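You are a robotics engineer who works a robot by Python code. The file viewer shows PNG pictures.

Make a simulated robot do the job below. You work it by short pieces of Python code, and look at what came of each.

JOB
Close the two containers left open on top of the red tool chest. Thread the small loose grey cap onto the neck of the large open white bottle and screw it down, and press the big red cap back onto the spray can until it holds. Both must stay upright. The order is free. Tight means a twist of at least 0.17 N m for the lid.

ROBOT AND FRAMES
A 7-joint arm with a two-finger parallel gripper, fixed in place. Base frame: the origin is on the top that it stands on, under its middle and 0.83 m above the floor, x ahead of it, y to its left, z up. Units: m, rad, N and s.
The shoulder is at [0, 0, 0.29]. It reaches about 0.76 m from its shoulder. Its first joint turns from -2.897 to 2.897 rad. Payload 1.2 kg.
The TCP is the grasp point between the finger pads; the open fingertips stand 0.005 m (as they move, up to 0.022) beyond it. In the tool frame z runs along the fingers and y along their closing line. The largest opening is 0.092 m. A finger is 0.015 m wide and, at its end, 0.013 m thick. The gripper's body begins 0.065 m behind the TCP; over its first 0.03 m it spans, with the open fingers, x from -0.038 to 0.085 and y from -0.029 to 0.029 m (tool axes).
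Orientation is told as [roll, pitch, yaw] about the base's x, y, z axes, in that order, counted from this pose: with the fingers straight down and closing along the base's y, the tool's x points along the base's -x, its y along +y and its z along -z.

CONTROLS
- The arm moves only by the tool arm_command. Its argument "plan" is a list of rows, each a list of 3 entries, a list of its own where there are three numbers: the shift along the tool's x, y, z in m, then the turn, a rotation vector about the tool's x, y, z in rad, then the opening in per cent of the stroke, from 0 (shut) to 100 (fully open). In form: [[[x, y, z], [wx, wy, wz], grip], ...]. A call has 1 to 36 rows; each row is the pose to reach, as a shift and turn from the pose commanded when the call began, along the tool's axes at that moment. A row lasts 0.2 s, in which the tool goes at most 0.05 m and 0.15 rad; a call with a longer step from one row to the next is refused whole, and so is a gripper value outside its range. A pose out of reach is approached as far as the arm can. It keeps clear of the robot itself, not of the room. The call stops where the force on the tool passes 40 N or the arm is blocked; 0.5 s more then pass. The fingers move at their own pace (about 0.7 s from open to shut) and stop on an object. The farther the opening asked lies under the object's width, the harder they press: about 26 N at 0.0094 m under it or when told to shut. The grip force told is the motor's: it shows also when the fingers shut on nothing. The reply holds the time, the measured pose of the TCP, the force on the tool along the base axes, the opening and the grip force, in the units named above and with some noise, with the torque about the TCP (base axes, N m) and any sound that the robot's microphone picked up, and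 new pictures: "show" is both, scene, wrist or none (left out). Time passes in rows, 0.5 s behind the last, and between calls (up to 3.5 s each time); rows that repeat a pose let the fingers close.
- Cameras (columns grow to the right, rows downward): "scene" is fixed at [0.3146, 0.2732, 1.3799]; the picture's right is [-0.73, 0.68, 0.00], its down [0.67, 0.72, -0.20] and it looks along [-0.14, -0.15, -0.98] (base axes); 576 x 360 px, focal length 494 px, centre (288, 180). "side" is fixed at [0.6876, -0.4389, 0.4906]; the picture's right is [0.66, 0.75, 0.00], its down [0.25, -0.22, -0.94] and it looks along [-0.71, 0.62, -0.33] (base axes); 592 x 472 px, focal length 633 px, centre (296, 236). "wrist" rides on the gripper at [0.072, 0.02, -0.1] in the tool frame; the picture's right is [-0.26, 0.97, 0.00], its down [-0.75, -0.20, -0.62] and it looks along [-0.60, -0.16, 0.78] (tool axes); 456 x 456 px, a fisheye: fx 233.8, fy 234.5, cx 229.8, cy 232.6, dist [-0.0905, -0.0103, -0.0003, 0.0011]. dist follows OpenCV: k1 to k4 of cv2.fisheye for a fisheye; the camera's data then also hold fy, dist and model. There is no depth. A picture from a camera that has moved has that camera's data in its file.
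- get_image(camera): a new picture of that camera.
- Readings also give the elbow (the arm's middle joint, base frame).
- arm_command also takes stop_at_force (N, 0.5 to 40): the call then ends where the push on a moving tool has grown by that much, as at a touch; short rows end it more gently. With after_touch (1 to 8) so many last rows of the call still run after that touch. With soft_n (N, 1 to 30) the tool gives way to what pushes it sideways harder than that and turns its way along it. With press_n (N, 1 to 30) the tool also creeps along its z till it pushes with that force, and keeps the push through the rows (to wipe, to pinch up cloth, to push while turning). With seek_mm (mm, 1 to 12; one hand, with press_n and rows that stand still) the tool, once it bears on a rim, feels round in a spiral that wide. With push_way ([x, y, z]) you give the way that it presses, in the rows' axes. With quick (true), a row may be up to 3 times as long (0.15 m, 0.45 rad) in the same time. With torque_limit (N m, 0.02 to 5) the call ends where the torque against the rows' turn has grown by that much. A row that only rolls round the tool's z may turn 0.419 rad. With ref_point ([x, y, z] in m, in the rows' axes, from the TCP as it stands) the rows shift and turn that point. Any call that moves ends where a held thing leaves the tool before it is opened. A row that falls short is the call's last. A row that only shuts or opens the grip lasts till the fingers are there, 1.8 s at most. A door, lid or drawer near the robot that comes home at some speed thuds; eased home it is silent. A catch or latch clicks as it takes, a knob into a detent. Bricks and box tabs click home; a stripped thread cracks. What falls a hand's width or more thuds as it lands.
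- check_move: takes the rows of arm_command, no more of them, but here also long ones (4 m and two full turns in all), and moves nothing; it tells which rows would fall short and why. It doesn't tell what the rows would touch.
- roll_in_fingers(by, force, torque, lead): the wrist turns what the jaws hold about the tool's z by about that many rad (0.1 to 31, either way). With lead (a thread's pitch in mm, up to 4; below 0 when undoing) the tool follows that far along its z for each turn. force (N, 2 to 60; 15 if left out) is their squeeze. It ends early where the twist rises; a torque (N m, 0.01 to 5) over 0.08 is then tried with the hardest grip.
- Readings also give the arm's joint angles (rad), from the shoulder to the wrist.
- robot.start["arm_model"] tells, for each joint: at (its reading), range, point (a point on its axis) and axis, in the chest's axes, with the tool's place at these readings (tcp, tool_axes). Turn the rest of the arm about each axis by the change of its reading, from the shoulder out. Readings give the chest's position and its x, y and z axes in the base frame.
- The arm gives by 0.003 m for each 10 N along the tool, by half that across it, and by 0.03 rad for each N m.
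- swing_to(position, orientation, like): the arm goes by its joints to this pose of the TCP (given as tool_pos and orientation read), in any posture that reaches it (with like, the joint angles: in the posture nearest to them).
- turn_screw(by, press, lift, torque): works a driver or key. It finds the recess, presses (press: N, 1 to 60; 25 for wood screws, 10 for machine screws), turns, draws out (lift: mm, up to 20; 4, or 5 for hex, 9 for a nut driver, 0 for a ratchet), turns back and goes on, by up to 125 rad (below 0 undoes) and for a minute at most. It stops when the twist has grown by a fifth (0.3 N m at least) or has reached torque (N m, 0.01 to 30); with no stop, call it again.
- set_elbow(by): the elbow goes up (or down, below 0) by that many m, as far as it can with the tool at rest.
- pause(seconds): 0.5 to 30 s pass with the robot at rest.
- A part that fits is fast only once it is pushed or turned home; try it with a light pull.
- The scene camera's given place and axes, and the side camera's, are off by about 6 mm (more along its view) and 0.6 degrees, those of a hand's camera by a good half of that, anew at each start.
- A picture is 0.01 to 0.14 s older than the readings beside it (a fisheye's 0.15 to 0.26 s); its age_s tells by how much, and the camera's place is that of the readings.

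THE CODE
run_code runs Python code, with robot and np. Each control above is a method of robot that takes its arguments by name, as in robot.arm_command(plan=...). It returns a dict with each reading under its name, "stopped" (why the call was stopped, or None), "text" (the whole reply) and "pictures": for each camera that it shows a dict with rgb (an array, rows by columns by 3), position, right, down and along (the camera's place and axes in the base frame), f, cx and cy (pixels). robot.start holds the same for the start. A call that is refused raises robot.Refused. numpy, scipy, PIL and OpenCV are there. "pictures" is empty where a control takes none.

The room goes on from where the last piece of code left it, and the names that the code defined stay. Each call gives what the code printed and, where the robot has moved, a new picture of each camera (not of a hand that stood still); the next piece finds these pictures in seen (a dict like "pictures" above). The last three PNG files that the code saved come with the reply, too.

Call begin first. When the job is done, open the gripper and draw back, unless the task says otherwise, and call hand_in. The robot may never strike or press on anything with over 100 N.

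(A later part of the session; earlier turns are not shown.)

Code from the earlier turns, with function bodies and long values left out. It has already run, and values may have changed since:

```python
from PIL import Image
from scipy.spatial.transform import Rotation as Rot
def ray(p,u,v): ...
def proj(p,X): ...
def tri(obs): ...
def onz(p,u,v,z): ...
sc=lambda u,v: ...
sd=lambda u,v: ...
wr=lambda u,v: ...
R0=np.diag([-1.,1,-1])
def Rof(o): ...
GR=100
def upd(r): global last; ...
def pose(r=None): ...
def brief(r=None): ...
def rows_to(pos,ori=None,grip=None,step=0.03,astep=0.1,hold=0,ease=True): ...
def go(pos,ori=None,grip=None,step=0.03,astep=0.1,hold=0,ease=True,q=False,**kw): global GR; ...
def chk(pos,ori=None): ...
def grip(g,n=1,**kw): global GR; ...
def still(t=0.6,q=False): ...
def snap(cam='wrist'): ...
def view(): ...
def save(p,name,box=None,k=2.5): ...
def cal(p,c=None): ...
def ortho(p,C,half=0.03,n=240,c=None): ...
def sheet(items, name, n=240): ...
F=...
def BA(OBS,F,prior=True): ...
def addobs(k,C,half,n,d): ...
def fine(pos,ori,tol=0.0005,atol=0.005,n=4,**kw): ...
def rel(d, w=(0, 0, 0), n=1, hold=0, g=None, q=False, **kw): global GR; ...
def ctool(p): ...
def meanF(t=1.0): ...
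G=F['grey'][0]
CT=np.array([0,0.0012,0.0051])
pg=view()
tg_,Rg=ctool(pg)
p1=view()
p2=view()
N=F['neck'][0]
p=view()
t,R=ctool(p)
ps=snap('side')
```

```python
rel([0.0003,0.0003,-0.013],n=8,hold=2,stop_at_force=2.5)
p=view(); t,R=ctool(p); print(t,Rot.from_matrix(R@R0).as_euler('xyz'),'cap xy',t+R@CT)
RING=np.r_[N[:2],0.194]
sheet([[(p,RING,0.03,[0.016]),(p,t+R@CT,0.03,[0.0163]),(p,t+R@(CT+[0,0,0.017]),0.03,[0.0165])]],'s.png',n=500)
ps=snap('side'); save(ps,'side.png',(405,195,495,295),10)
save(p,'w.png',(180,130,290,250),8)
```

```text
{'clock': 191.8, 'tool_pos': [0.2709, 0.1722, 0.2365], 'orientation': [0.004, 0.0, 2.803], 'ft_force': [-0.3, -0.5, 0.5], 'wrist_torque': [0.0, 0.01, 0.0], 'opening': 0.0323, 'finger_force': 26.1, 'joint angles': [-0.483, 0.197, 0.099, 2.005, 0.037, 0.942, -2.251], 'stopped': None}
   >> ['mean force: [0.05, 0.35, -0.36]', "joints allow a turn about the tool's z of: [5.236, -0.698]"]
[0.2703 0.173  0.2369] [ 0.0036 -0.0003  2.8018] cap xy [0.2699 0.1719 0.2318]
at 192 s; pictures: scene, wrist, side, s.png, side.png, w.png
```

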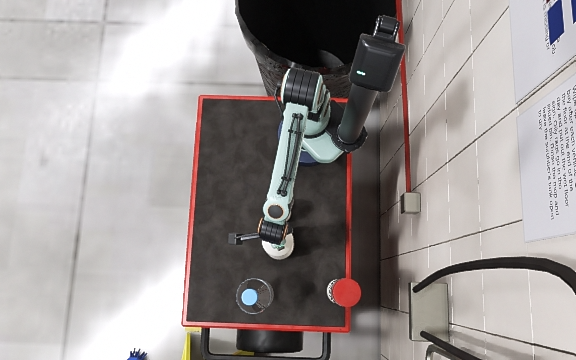

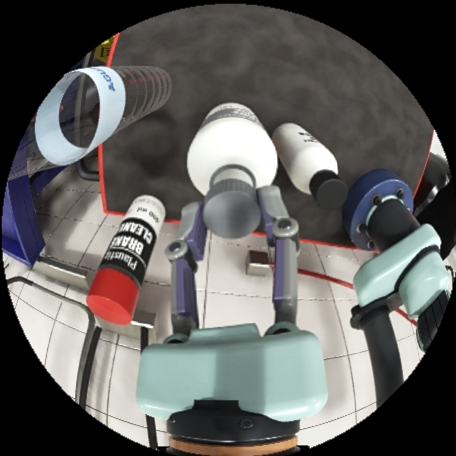

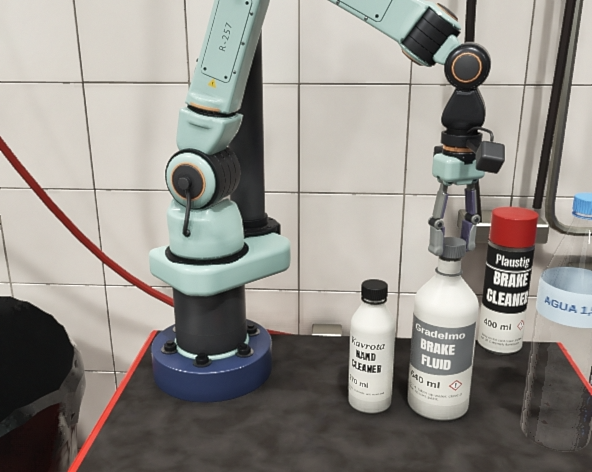

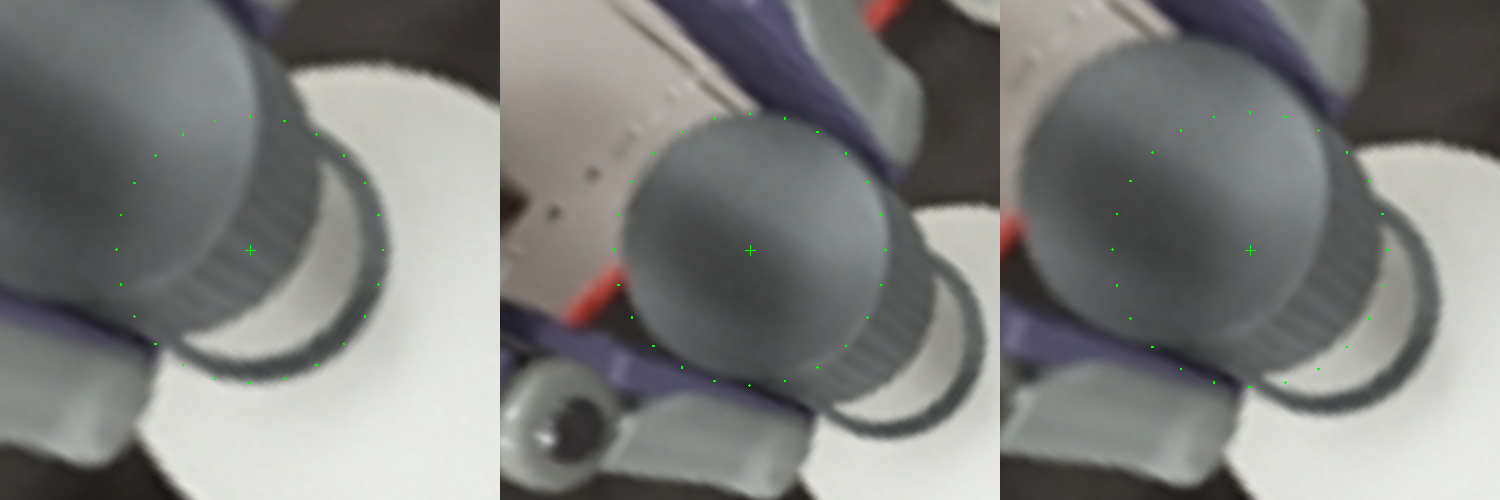

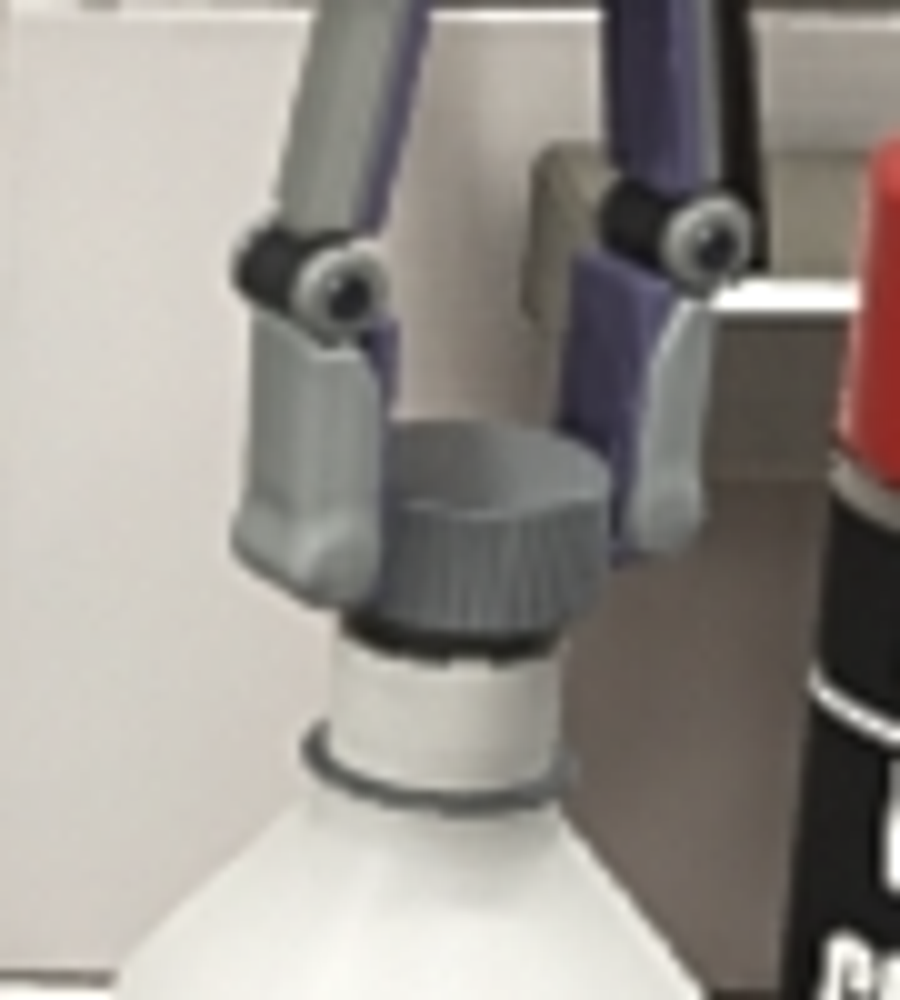

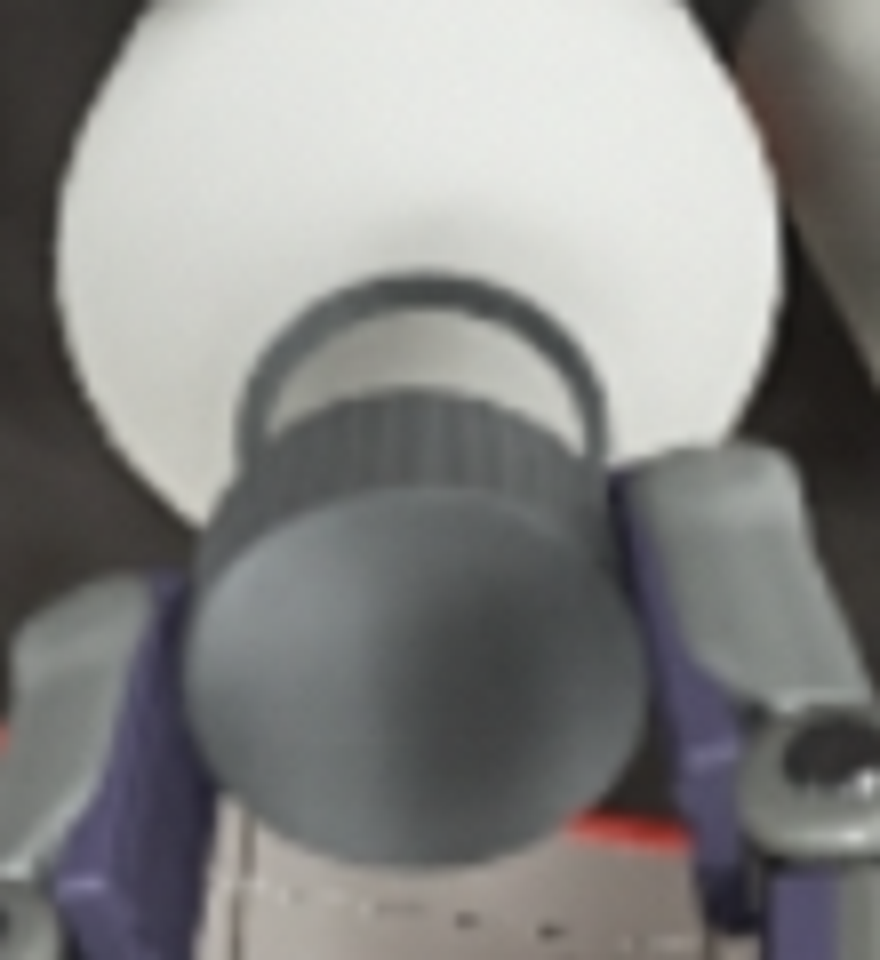

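```python
rel([-0.0006,-0.0006,0],n=1,hold=2)
p=view(); t,R=ctool(p); print('cap xy',t+R@CT)
rel([0,0,-0.018],n=24,stop_at_force=2.5)
still(0.8)
p=view(); t,R=ctool(p); print(t,Rot.from_matrix(R@R0).as_euler('xyz'),'cap xy',t+R@CT)
ps=snap('side'); save(ps,'side.png',(405,195,495,295),10)
save(p,'w.png',(180,130,290,250),8)
```

```text
{'clock': 193.0, 'tool_pos': [0.2706, 0.1709, 0.2376], 'orientation': [0.004, 0.0, 2.803], 'ft_force': [-0.1, -0.6, -0.4], 'wrist_torque': [0.02, -0.02, 0.0], 'opening': 0.0323, 'finger_force': 26.3, 'joint angles': [-0.483, 0.194, 0.099, 2.011, 0.035, 0.941, -2.251], 'stopped': None}
   >> ['mean force: [0.33, -0.03, -0.09]', "joints allow a turn about the tool's z of: [5.236, -0.698]"]
cap xy [0.2695 0.1713 0.2325]
{'clock': 198.5, 'tool_pos': [0.2682, 0.1714, 0.2223], 'orientation': [0.004, -0.002, 2.803], 'ft_force': [-0.8, -0.2, 1.0], 'wrist_torque': [0.0, 0.06, 0.03], 'opening': 0.0323, 'finger_force': 25.7, 'joint angles': [-0.485, 0.222, 0.099, 2.039, 0.037, 0.887, -2.25], 'stopped': "stopped in row 22: the force on the tool changed by as much as was asked; the commanded pose now lies on the row's line, as far along as the tool got"}
   >> ["joints allow a turn about the tool's z of: [5.236, -0.698]", "stopped in row 22: the force on the tool changed by as much as was asked; the commanded pose now lies on the row's line, as far along as the tool got"]
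{'clock': 199.3, 'tool_pos': [0.2681, 0.1714, 0.2223], 'orientation': [0.004, -0.002, 2.803], 'ft_force': [-1.5, 1.1, 0.3], 'wrist_torque': [0.0, 0.01, -0.03], 'opening': 0.0323, 'finger_force': 26.2, 'joint angles': [-0.485, 0.22, 0.099, 2.04, 0.037, 0.887, -2.25], 'stopped': None}
   >> ['mean force: [-1.08, 0.09, 0.16]']
[0.2695 0.1719 0.2223] [ 0.0048 -0.0001  2.804 ] cap xy [0.269  0.1707 0.2172]
at 200 s; pictures: scene, wrist, side, side.png, w.png
```

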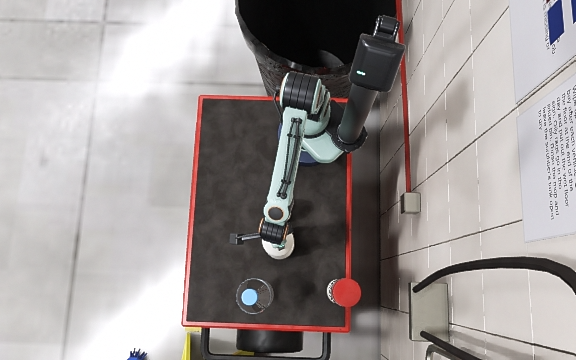

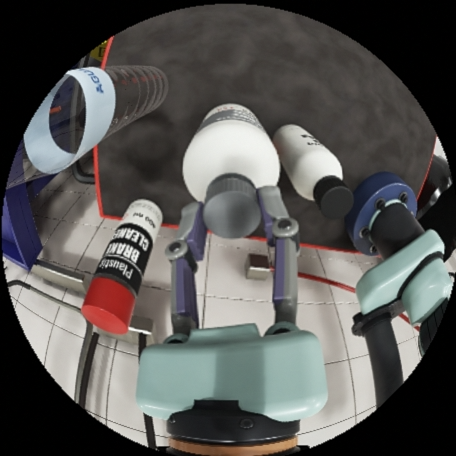

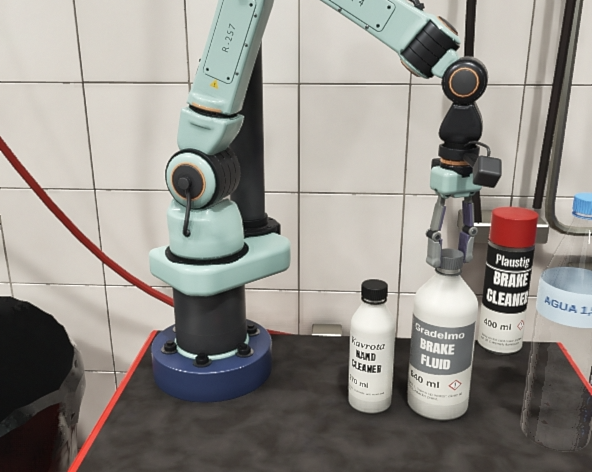

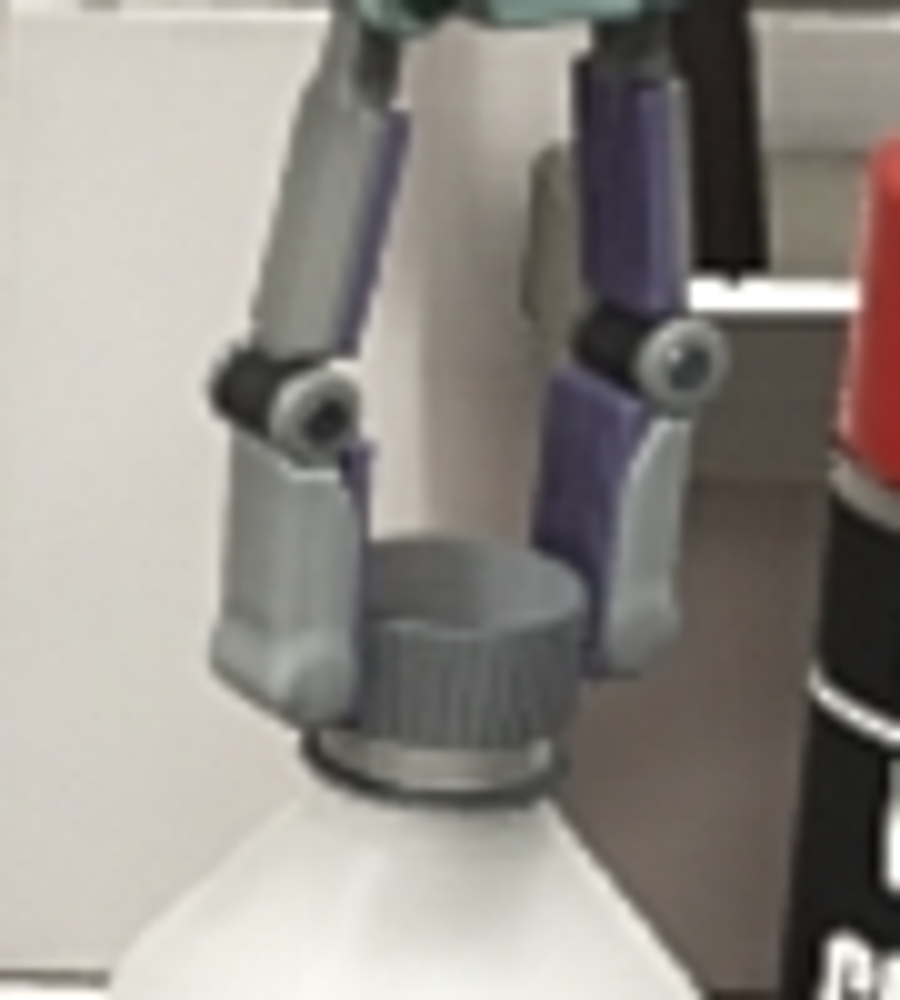

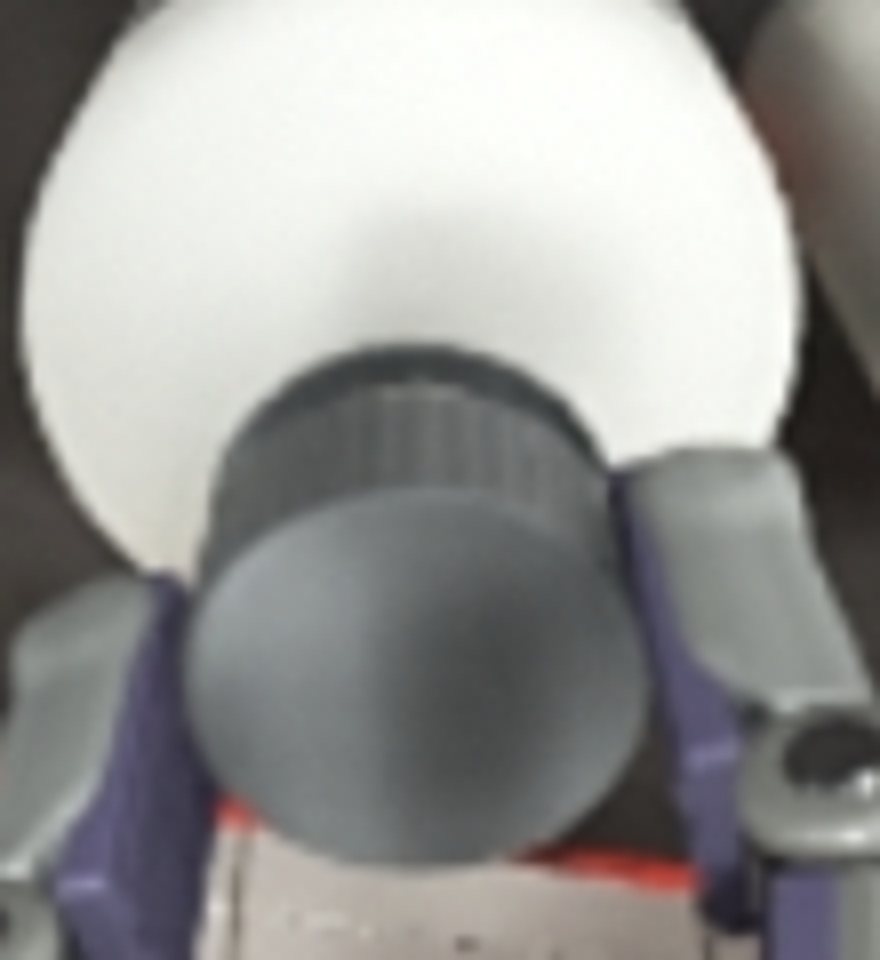

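```python
ref_side=robot.start['pictures']['side']
def turn(a,da=0.08,press=5,tl=0.12,hold=2):
    n=int(np.ceil(abs(a)/da))
    rows=[[[0,0,0],[0,0,float(a*(i+1)/n)],GR] for i in range(n)]
    rows+=[rows[-1]]*hold
    kw={}
    if press: kw['press_n']=press
    if tl: kw['torque_limit']=tl
    r=upd(robot.arm_command(plan=rows,**kw)); brief(r); return r
def look2():
    ps=snap('side')
    a=Image.fromarray(ref_side['rgb']).crop((395,225,490,425)).resize((475,1000),Image.BICUBIC)
    b=Image.fromarray(ps['rgb']).crop((395,225,490,425)).resize((475,1000),Image.BICUBIC)
    c=Image.fromarray(ps['rgb']).crop((420,215,480,295)).resize((750,1000),Image.BICUBIC)
    im=Image.new('RGB',(1700,1000));im.paste(a,(0,0));im.paste(b,(475,0));im.paste(c,(950,0));im.save('side.png')
    return ps
turn(0,press=4) if False else rel([0,0,0],n=6,press_n=4)
turn(0.8,press=4)
turn(0.8,press=4)
look2();
```

```text
{'clock': 201.3, 'tool_pos': [0.2681, 0.1714, 0.2222], 'orientation': [0.004, 0.0, 2.803], 'ft_force': [-1.0, -0.5, 6.0], 'wrist_torque': [-0.06, 0.02, 0.0], 'opening': 0.0323, 'finger_force': 25.8, 'joint angles': [-0.485, 0.22, 0.099, 2.04, 0.038, 0.885, -2.25], 'stopped': None}
   >> ['mean force: [-1.3, -0.42, 3.29]', "joints allow a turn about the tool's z of: [5.236, -0.698]"]
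{'clock': 203.9, 'tool_pos': [0.2707, 0.1715, 0.2218], 'orientation': [0.003, -0.001, 2.004], 'ft_force': [-0.9, -0.4, 5.0], 'wrist_torque': [-0.01, 0.04, 0.0], 'opening': 0.0323, 'finger_force': 25.8, 'joint angles': [-0.438, 0.223, 0.154, 2.04, 0.052, 0.885, -1.457], 'stopped': None}
   >> ['mean force: [-0.76, -0.89, 3.55]', "joints allow a turn about the tool's z of: [4.538, -1.571]"]
{'clock': 206.6, 'tool_pos': [0.2707, 0.1715, 0.2213], 'orientation': [0.002, 0.001, 1.201], 'ft_force': [-1.4, -0.4, 5.8], 'wrist_torque': [-0.05, 0.07, 0.01], 'opening': 0.0323, 'finger_force': 25.8, 'joint angles': [-0.391, 0.225, 0.208, 2.042, 0.068, 0.88, -0.658], 'stopped': None}
   >> ['mean force: [-0.98, -1.05, 3.69]', "joints allow a turn about the tool's z of: [3.665, -2.269]"]
at 207 s; pictures: scene, wrist, side, side.png
```

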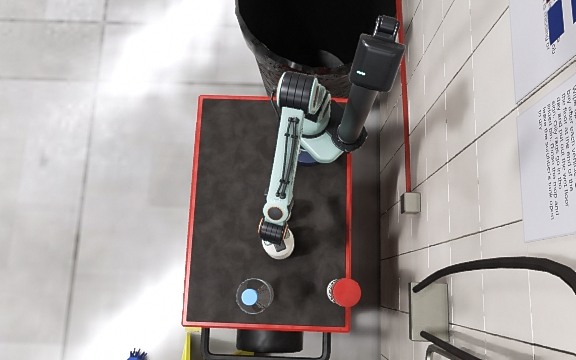

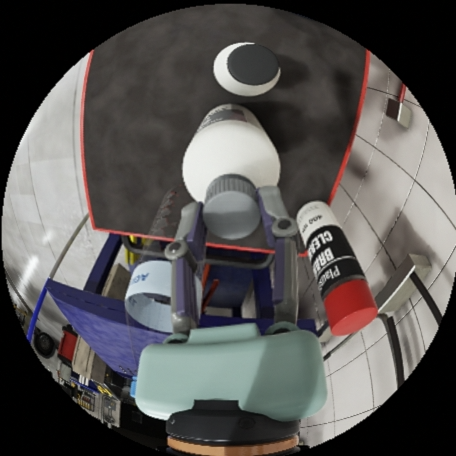

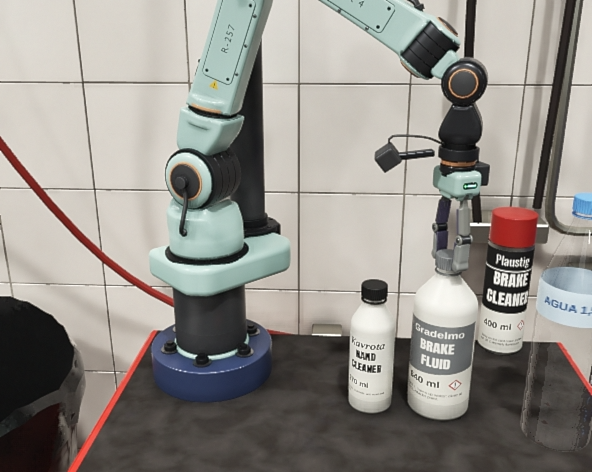

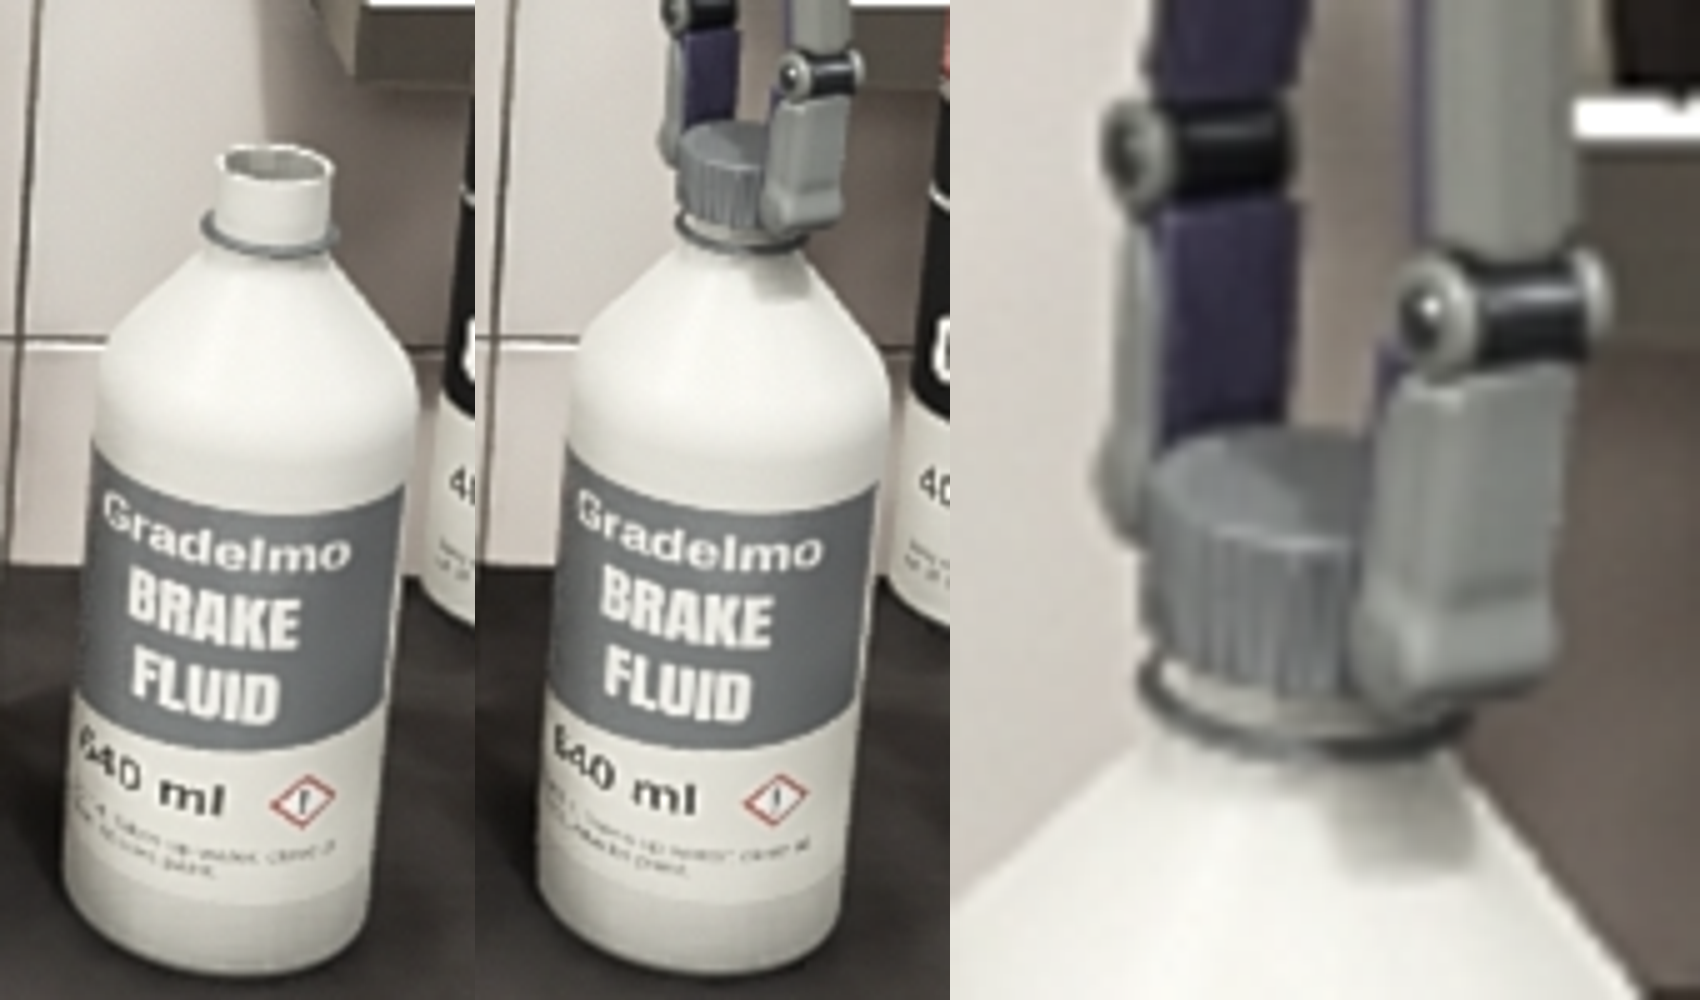

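```python
for i in range(3):
    r=turn(0.8,press=6,tl=0.10)
    if r['stopped']: break
look2();
```

```text
{'clock': 209.3, 'tool_pos': [0.27, 0.1711, 0.2196], 'orientation': [0.005, 0.005, 0.406], 'ft_force': [-1.5, 0.6, 7.6], 'wrist_torque': [0.15, -0.02, 0.04], 'opening': 0.0323, 'finger_force': 26.1, 'joint angles': [-0.344, 0.23, 0.264, 2.042, 0.084, 0.878, 0.129], 'stopped': None}
   >> ['mean force: [-1.07, -0.16, 5.96]', "joints allow a turn about the tool's z of: [2.967, -3.142]"]
{'clock': 212.1, 'tool_pos': [0.2701, 0.1713, 0.2191], 'orientation': [0.01, 0.004, -0.394], 'ft_force': [-0.9, 0.5, 5.0], 'wrist_torque': [0.23, -0.12, 0.03], 'opening': 0.0323, 'finger_force': 26.2, 'joint angles': [-0.295, 0.229, 0.319, 2.049, 0.098, 0.866, 0.925], 'stopped': None}
   >> ['mean force: [-0.54, -0.44, 5.72]', "joints allow a turn about the tool's z of: [2.094, -4.014]"]
{'clock': 214.7, 'tool_pos': [0.2705, 0.1711, 0.2205], 'orientation': [0.009, 0.004, -1.194], 'ft_force': [-0.2, -0.8, 6.8], 'wrist_torque': [0.04, -0.29, 0.05], 'opening': 0.0323, 'finger_force': 26.6, 'joint angles': [-0.251, 0.232, 0.379, 2.053, 0.129, 0.859, 1.716], 'stopped': None}
   >> ['mean force: [-0.3, -0.08, 5.88]', "joints allow a turn about the tool's z of: [1.222, -4.712]"]
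at 215 s; pictures: scene, wrist, side, side.png
```

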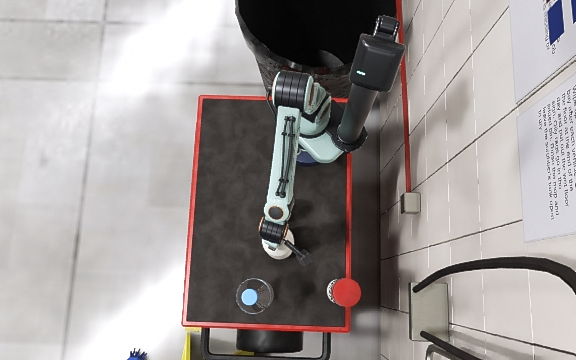

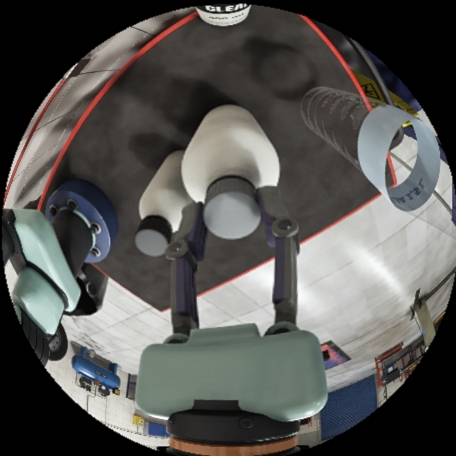

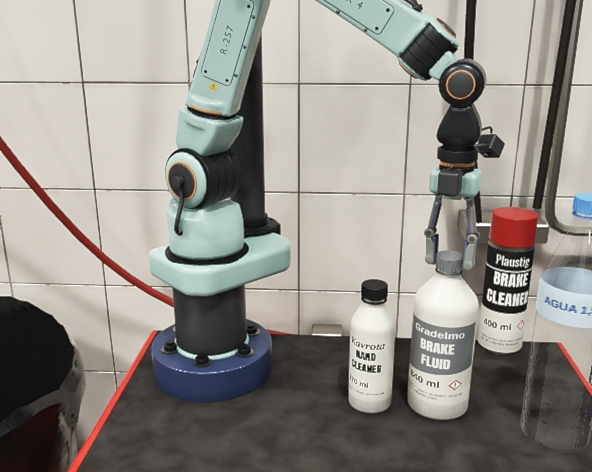

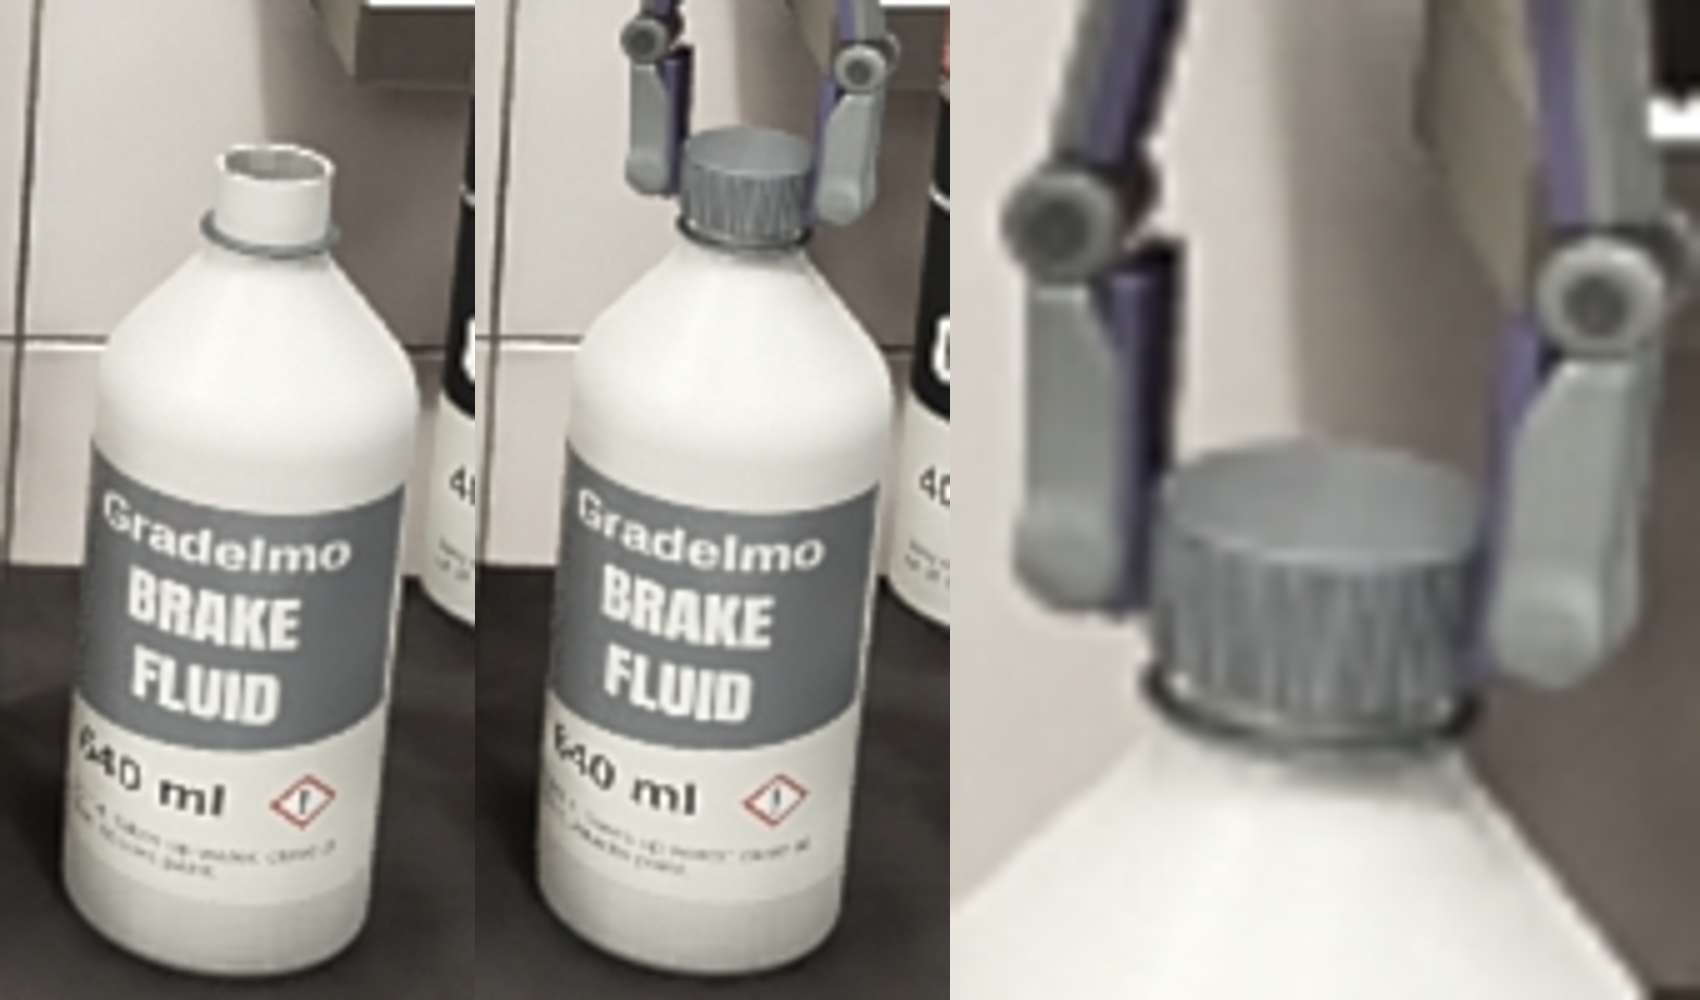

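```python
rel([0,0,0.0015],n=2,hold=2)
grip(42,2); grip(58)
go([0.2696,0.1718,0.222],[0,0,0.6],astep=0.11,q=True)
go([0.2696,0.1718,0.222],[0,0,2.4],astep=0.11,hold=2)
p=view(); t,R=ctool(p); print(t,Rot.from_matrix(R@R0).as_euler('xyz'),'grasp xy',t+R@CT)
CAPT=np.r_[N[:2],0.2148]
sheet([[(p,CAPT,0.03,[0.0163]),(p,np.r_[(t+R@CT)[:2],0.2148],0.03,[0.0163])]],'s.png',n=500)
look2();
```

```text
{'clock': 215.6, 'tool_pos': [0.2707, 0.1709, 0.2205], 'orientation': [0.009, 0.006, -1.195], 'ft_force': [-0.1, 1.3, 2.8], 'wrist_torque': [0.14, -0.33, 0.06], 'opening': 0.0323, 'finger_force': 26.1, 'joint angles': [-0.25, 0.232, 0.377, 2.053, 0.126, 0.859, 1.716], 'stopped': None}
   >> ['mean force: [0.16, 0.66, 2.63]', "joints allow a turn about the tool's z of: [1.222, -4.712]"]
{'clock': 216.6, 'tool_pos': [0.2703, 0.1714, 0.2165], 'orientation': [-0.006, -0.004, -1.195], 'ft_force': [0.0, 0.1, -0.9], 'wrist_torque': [-0.06, 0.03, -0.02], 'opening': 0.0384, 'finger_force': 0.1, 'joint angles': [-0.258, 0.243, 0.377, 2.042, 0.141, 0.873, 1.712], 'stopped': None}
   >> ['mean force: [0.28, -0.05, 0.91]', "joints allow a turn about the tool's z of: [1.222, -4.712]"]
{'clock': 217.4, 'tool_pos': [0.2703, 0.1714, 0.2165], 'orientation': [-0.006, -0.004, -1.195], 'ft_force': [-0.7, -0.2, -0.1], 'wrist_torque': [0.01, 0.01, -0.04], 'opening': 0.0533, 'finger_force': 0.1, 'joint angles': [-0.258, 0.243, 0.377, 2.042, 0.141, 0.873, 1.712], 'stopped': None}
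   >> ['mean force: [-0.09, -0.06, -0.13]', "joints allow a turn about the tool's z of: [1.222, -4.712]"]
{'clock': 227.1, 'tool_pos': [0.2697, 0.1724, 0.2217], 'orientation': [0.002, -0.001, 2.399], 'ft_force': [-0.4, 0.0, 1.1], 'wrist_torque': [0.02, -0.04, 0.01], 'opening': 0.0533, 'finger_force': 0.1, 'joint angles': [-0.457, 0.223, 0.134, 2.039, 0.047, 0.881, -1.85], 'stopped': None}
   >> ['mean force: [-0.31, 0.19, -0.14]', "joints allow a turn about the tool's z of: [4.887, -1.047]"]
[0.2689 0.1727 0.2223] [ 0.0008 -0.001   2.4018] grasp xy [0.2681 0.1718 0.2172]
at 228 s; pictures: scene, wrist, side, s.png, side.png
```

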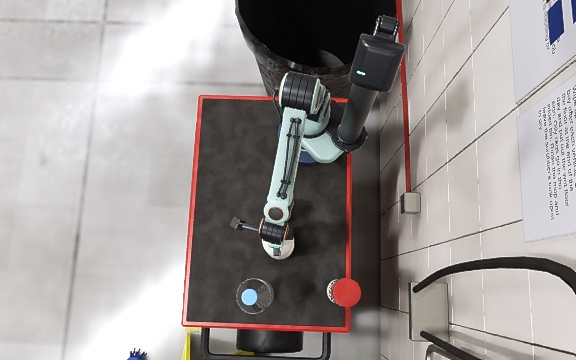

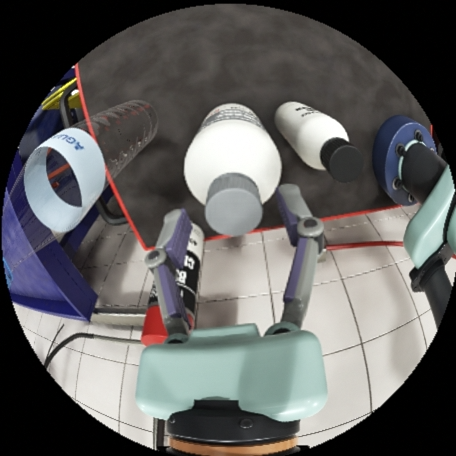

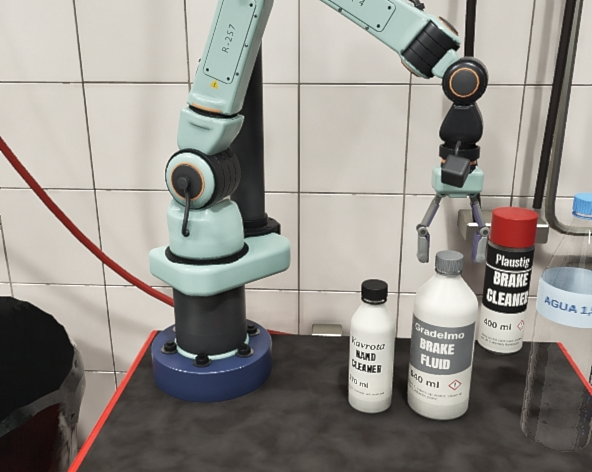

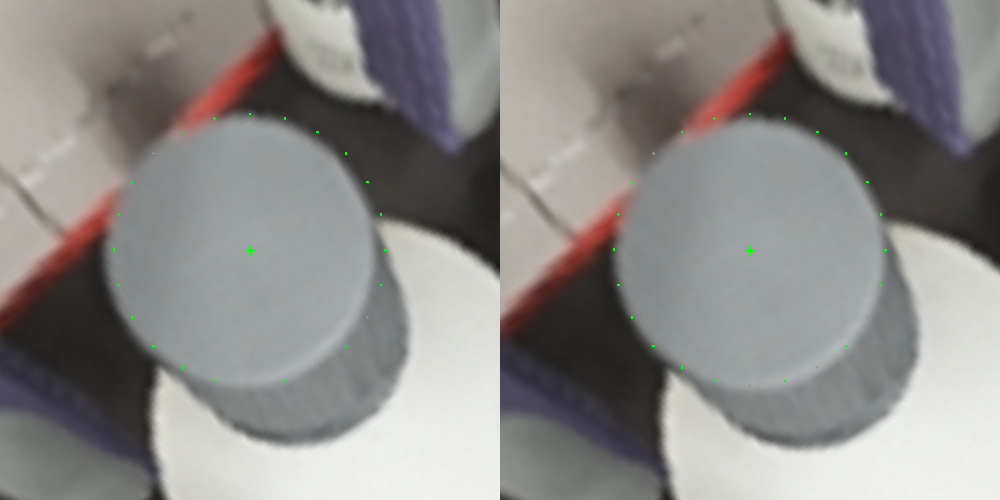

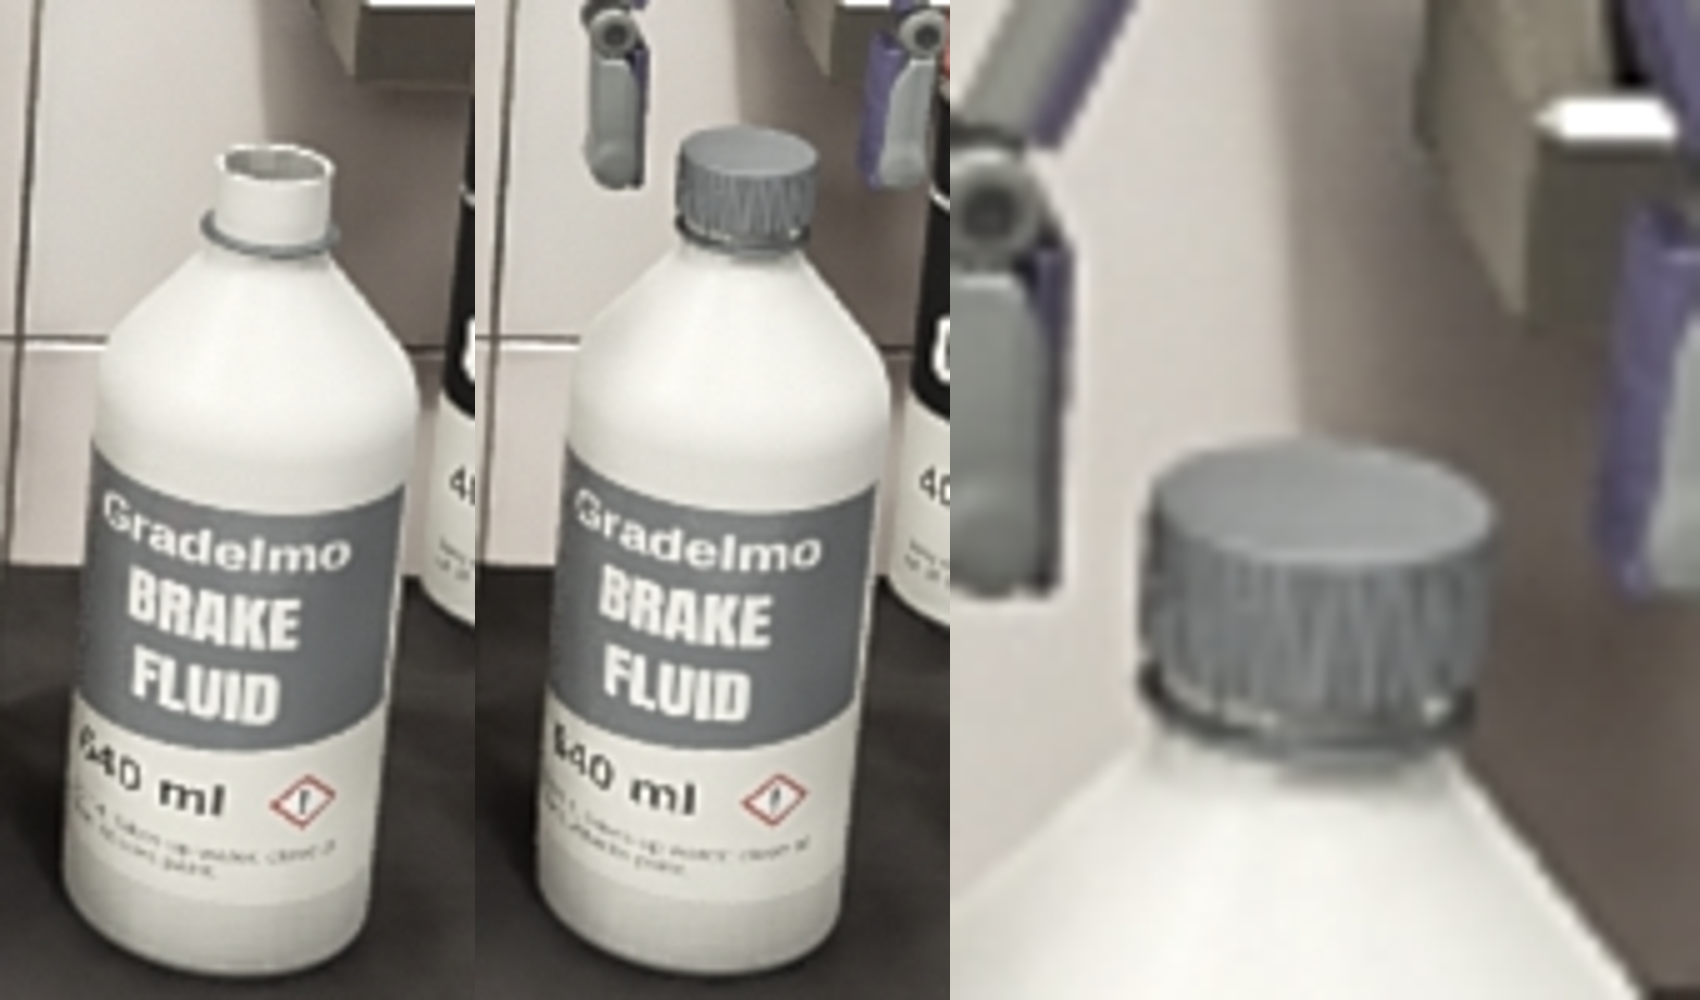

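```python
rel([0,0,-0.0025],n=2,hold=2)
grip(42); grip(0,4)
rel([0,0,0],n=6,press_n=8)
for i in range(4):
    r=turn(0.6,da=0.04,press=8,tl=0.11)
    if r['stopped'] or r['wrist_torque'][2]>0.13: break
look2();
```

```text
{'clock': 228.5, 'tool_pos': [0.2697, 0.1735, 0.2201], 'orientation': [0.0, -0.001, 2.399], 'ft_force': [0.4, -0.7, -0.1], 'wrist_torque': [0.0, -0.01, 0.01], 'opening': 0.0533, 'finger_force': 0.0, 'joint angles': [-0.457, 0.227, 0.134, 2.042, 0.047, 0.874, -1.85], 'stopped': None}
   >> ['mean force: [0.22, -0.02, -0.17]', "joints allow a turn about the tool's z of: [4.887, -1.047]"]
{'clock': 229.3, 'tool_pos': [0.2696, 0.1735, 0.2201], 'orientation': [0.0, -0.001, 2.399], 'ft_force': [0.2, 0.0, -0.4], 'wrist_torque': [-0.03, 0.03, 0.04], 'opening': 0.0384, 'finger_force': 0.0, 'joint angles': [-0.457, 0.227, 0.134, 2.042, 0.047, 0.874, -1.85], 'stopped': None}
   >> ['mean force: [-0.22, -0.06, -0.29]', "joints allow a turn about the tool's z of: [4.887, -1.047]"]
{'clock': 230.5, 'tool_pos': [0.2695, 0.1734, 0.2203], 'orientation': [0.002, -0.001, 2.399], 'ft_force': [-0.1, -0.6, 0.4], 'wrist_torque': [-0.01, 0.01, 0.01], 'opening': 0.0324, 'finger_force': 26.6, 'joint angles': [-0.457, 0.227, 0.134, 2.042, 0.049, 0.876, -1.85], 'stopped': None}
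   >> ['mean force: [-0.39, -0.5, 0.62]', "joints allow a turn about the tool's z of: [4.887, -1.047]"]
{'clock': 231.9, 'tool_pos': [0.2696, 0.1733, 0.2203], 'orientation': [0.0, 0.001, 2.399], 'ft_force': [-1.0, -2.3, 8.2], 'wrist_torque': [-0.01, 0.04, -0.03], 'opening': 0.0324, 'finger_force': 25.4, 'joint angles': [-0.457, 0.227, 0.134, 2.042, 0.047, 0.874, -1.85], 'stopped': None}
   >> ['mean force: [-1.55, -1.35, 7.46]', "joints allow a turn about the tool's z of: [4.887, -1.047]"]
{'clock': 237.0, 'tool_pos': [0.2702, 0.1733, 0.2199], 'orientation': [-0.01, 0.002, 1.809], 'ft_force': [1.5, -1.5, 9.0], 'wrist_torque': [0.05, -0.21, 0.05], 'opening': 0.0324, 'finger_force': 25.5, 'joint angles': [-0.426, 0.223, 0.173, 2.049, 0.065, 0.86, -1.264], 'stopped': None}
   >> ['mean force: [1.51, -0.79, 8.69]', "joints allow a turn about the tool's z of: [4.363, -1.745]"]
{'clock': 241.5, 'tool_pos': [0.2714, 0.1714, 0.2194], 'orientation': [-0.011, -0.006, 1.463], 'ft_force': [-0.1, -0.7, 1.2], 'wrist_torque': [-0.05, -0.06, -0.05], 'opening': 0.0324, 'finger_force': 25.9, 'joint angles': [-0.405, 0.227, 0.197, 2.047, 0.072, 0.859, -0.92], 'stopped': 'stopped in row 11: the torque grew by the amount asked; the commanded pose is now the measured one'}
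   >> ["joints allow a turn about the tool's z of: [4.014, -2.094]", 'stopped in row 11: the torque grew by the amount asked; the commanded pose is now the measured one']
at 242 s; pictures: scene, wrist, side, side.png
```

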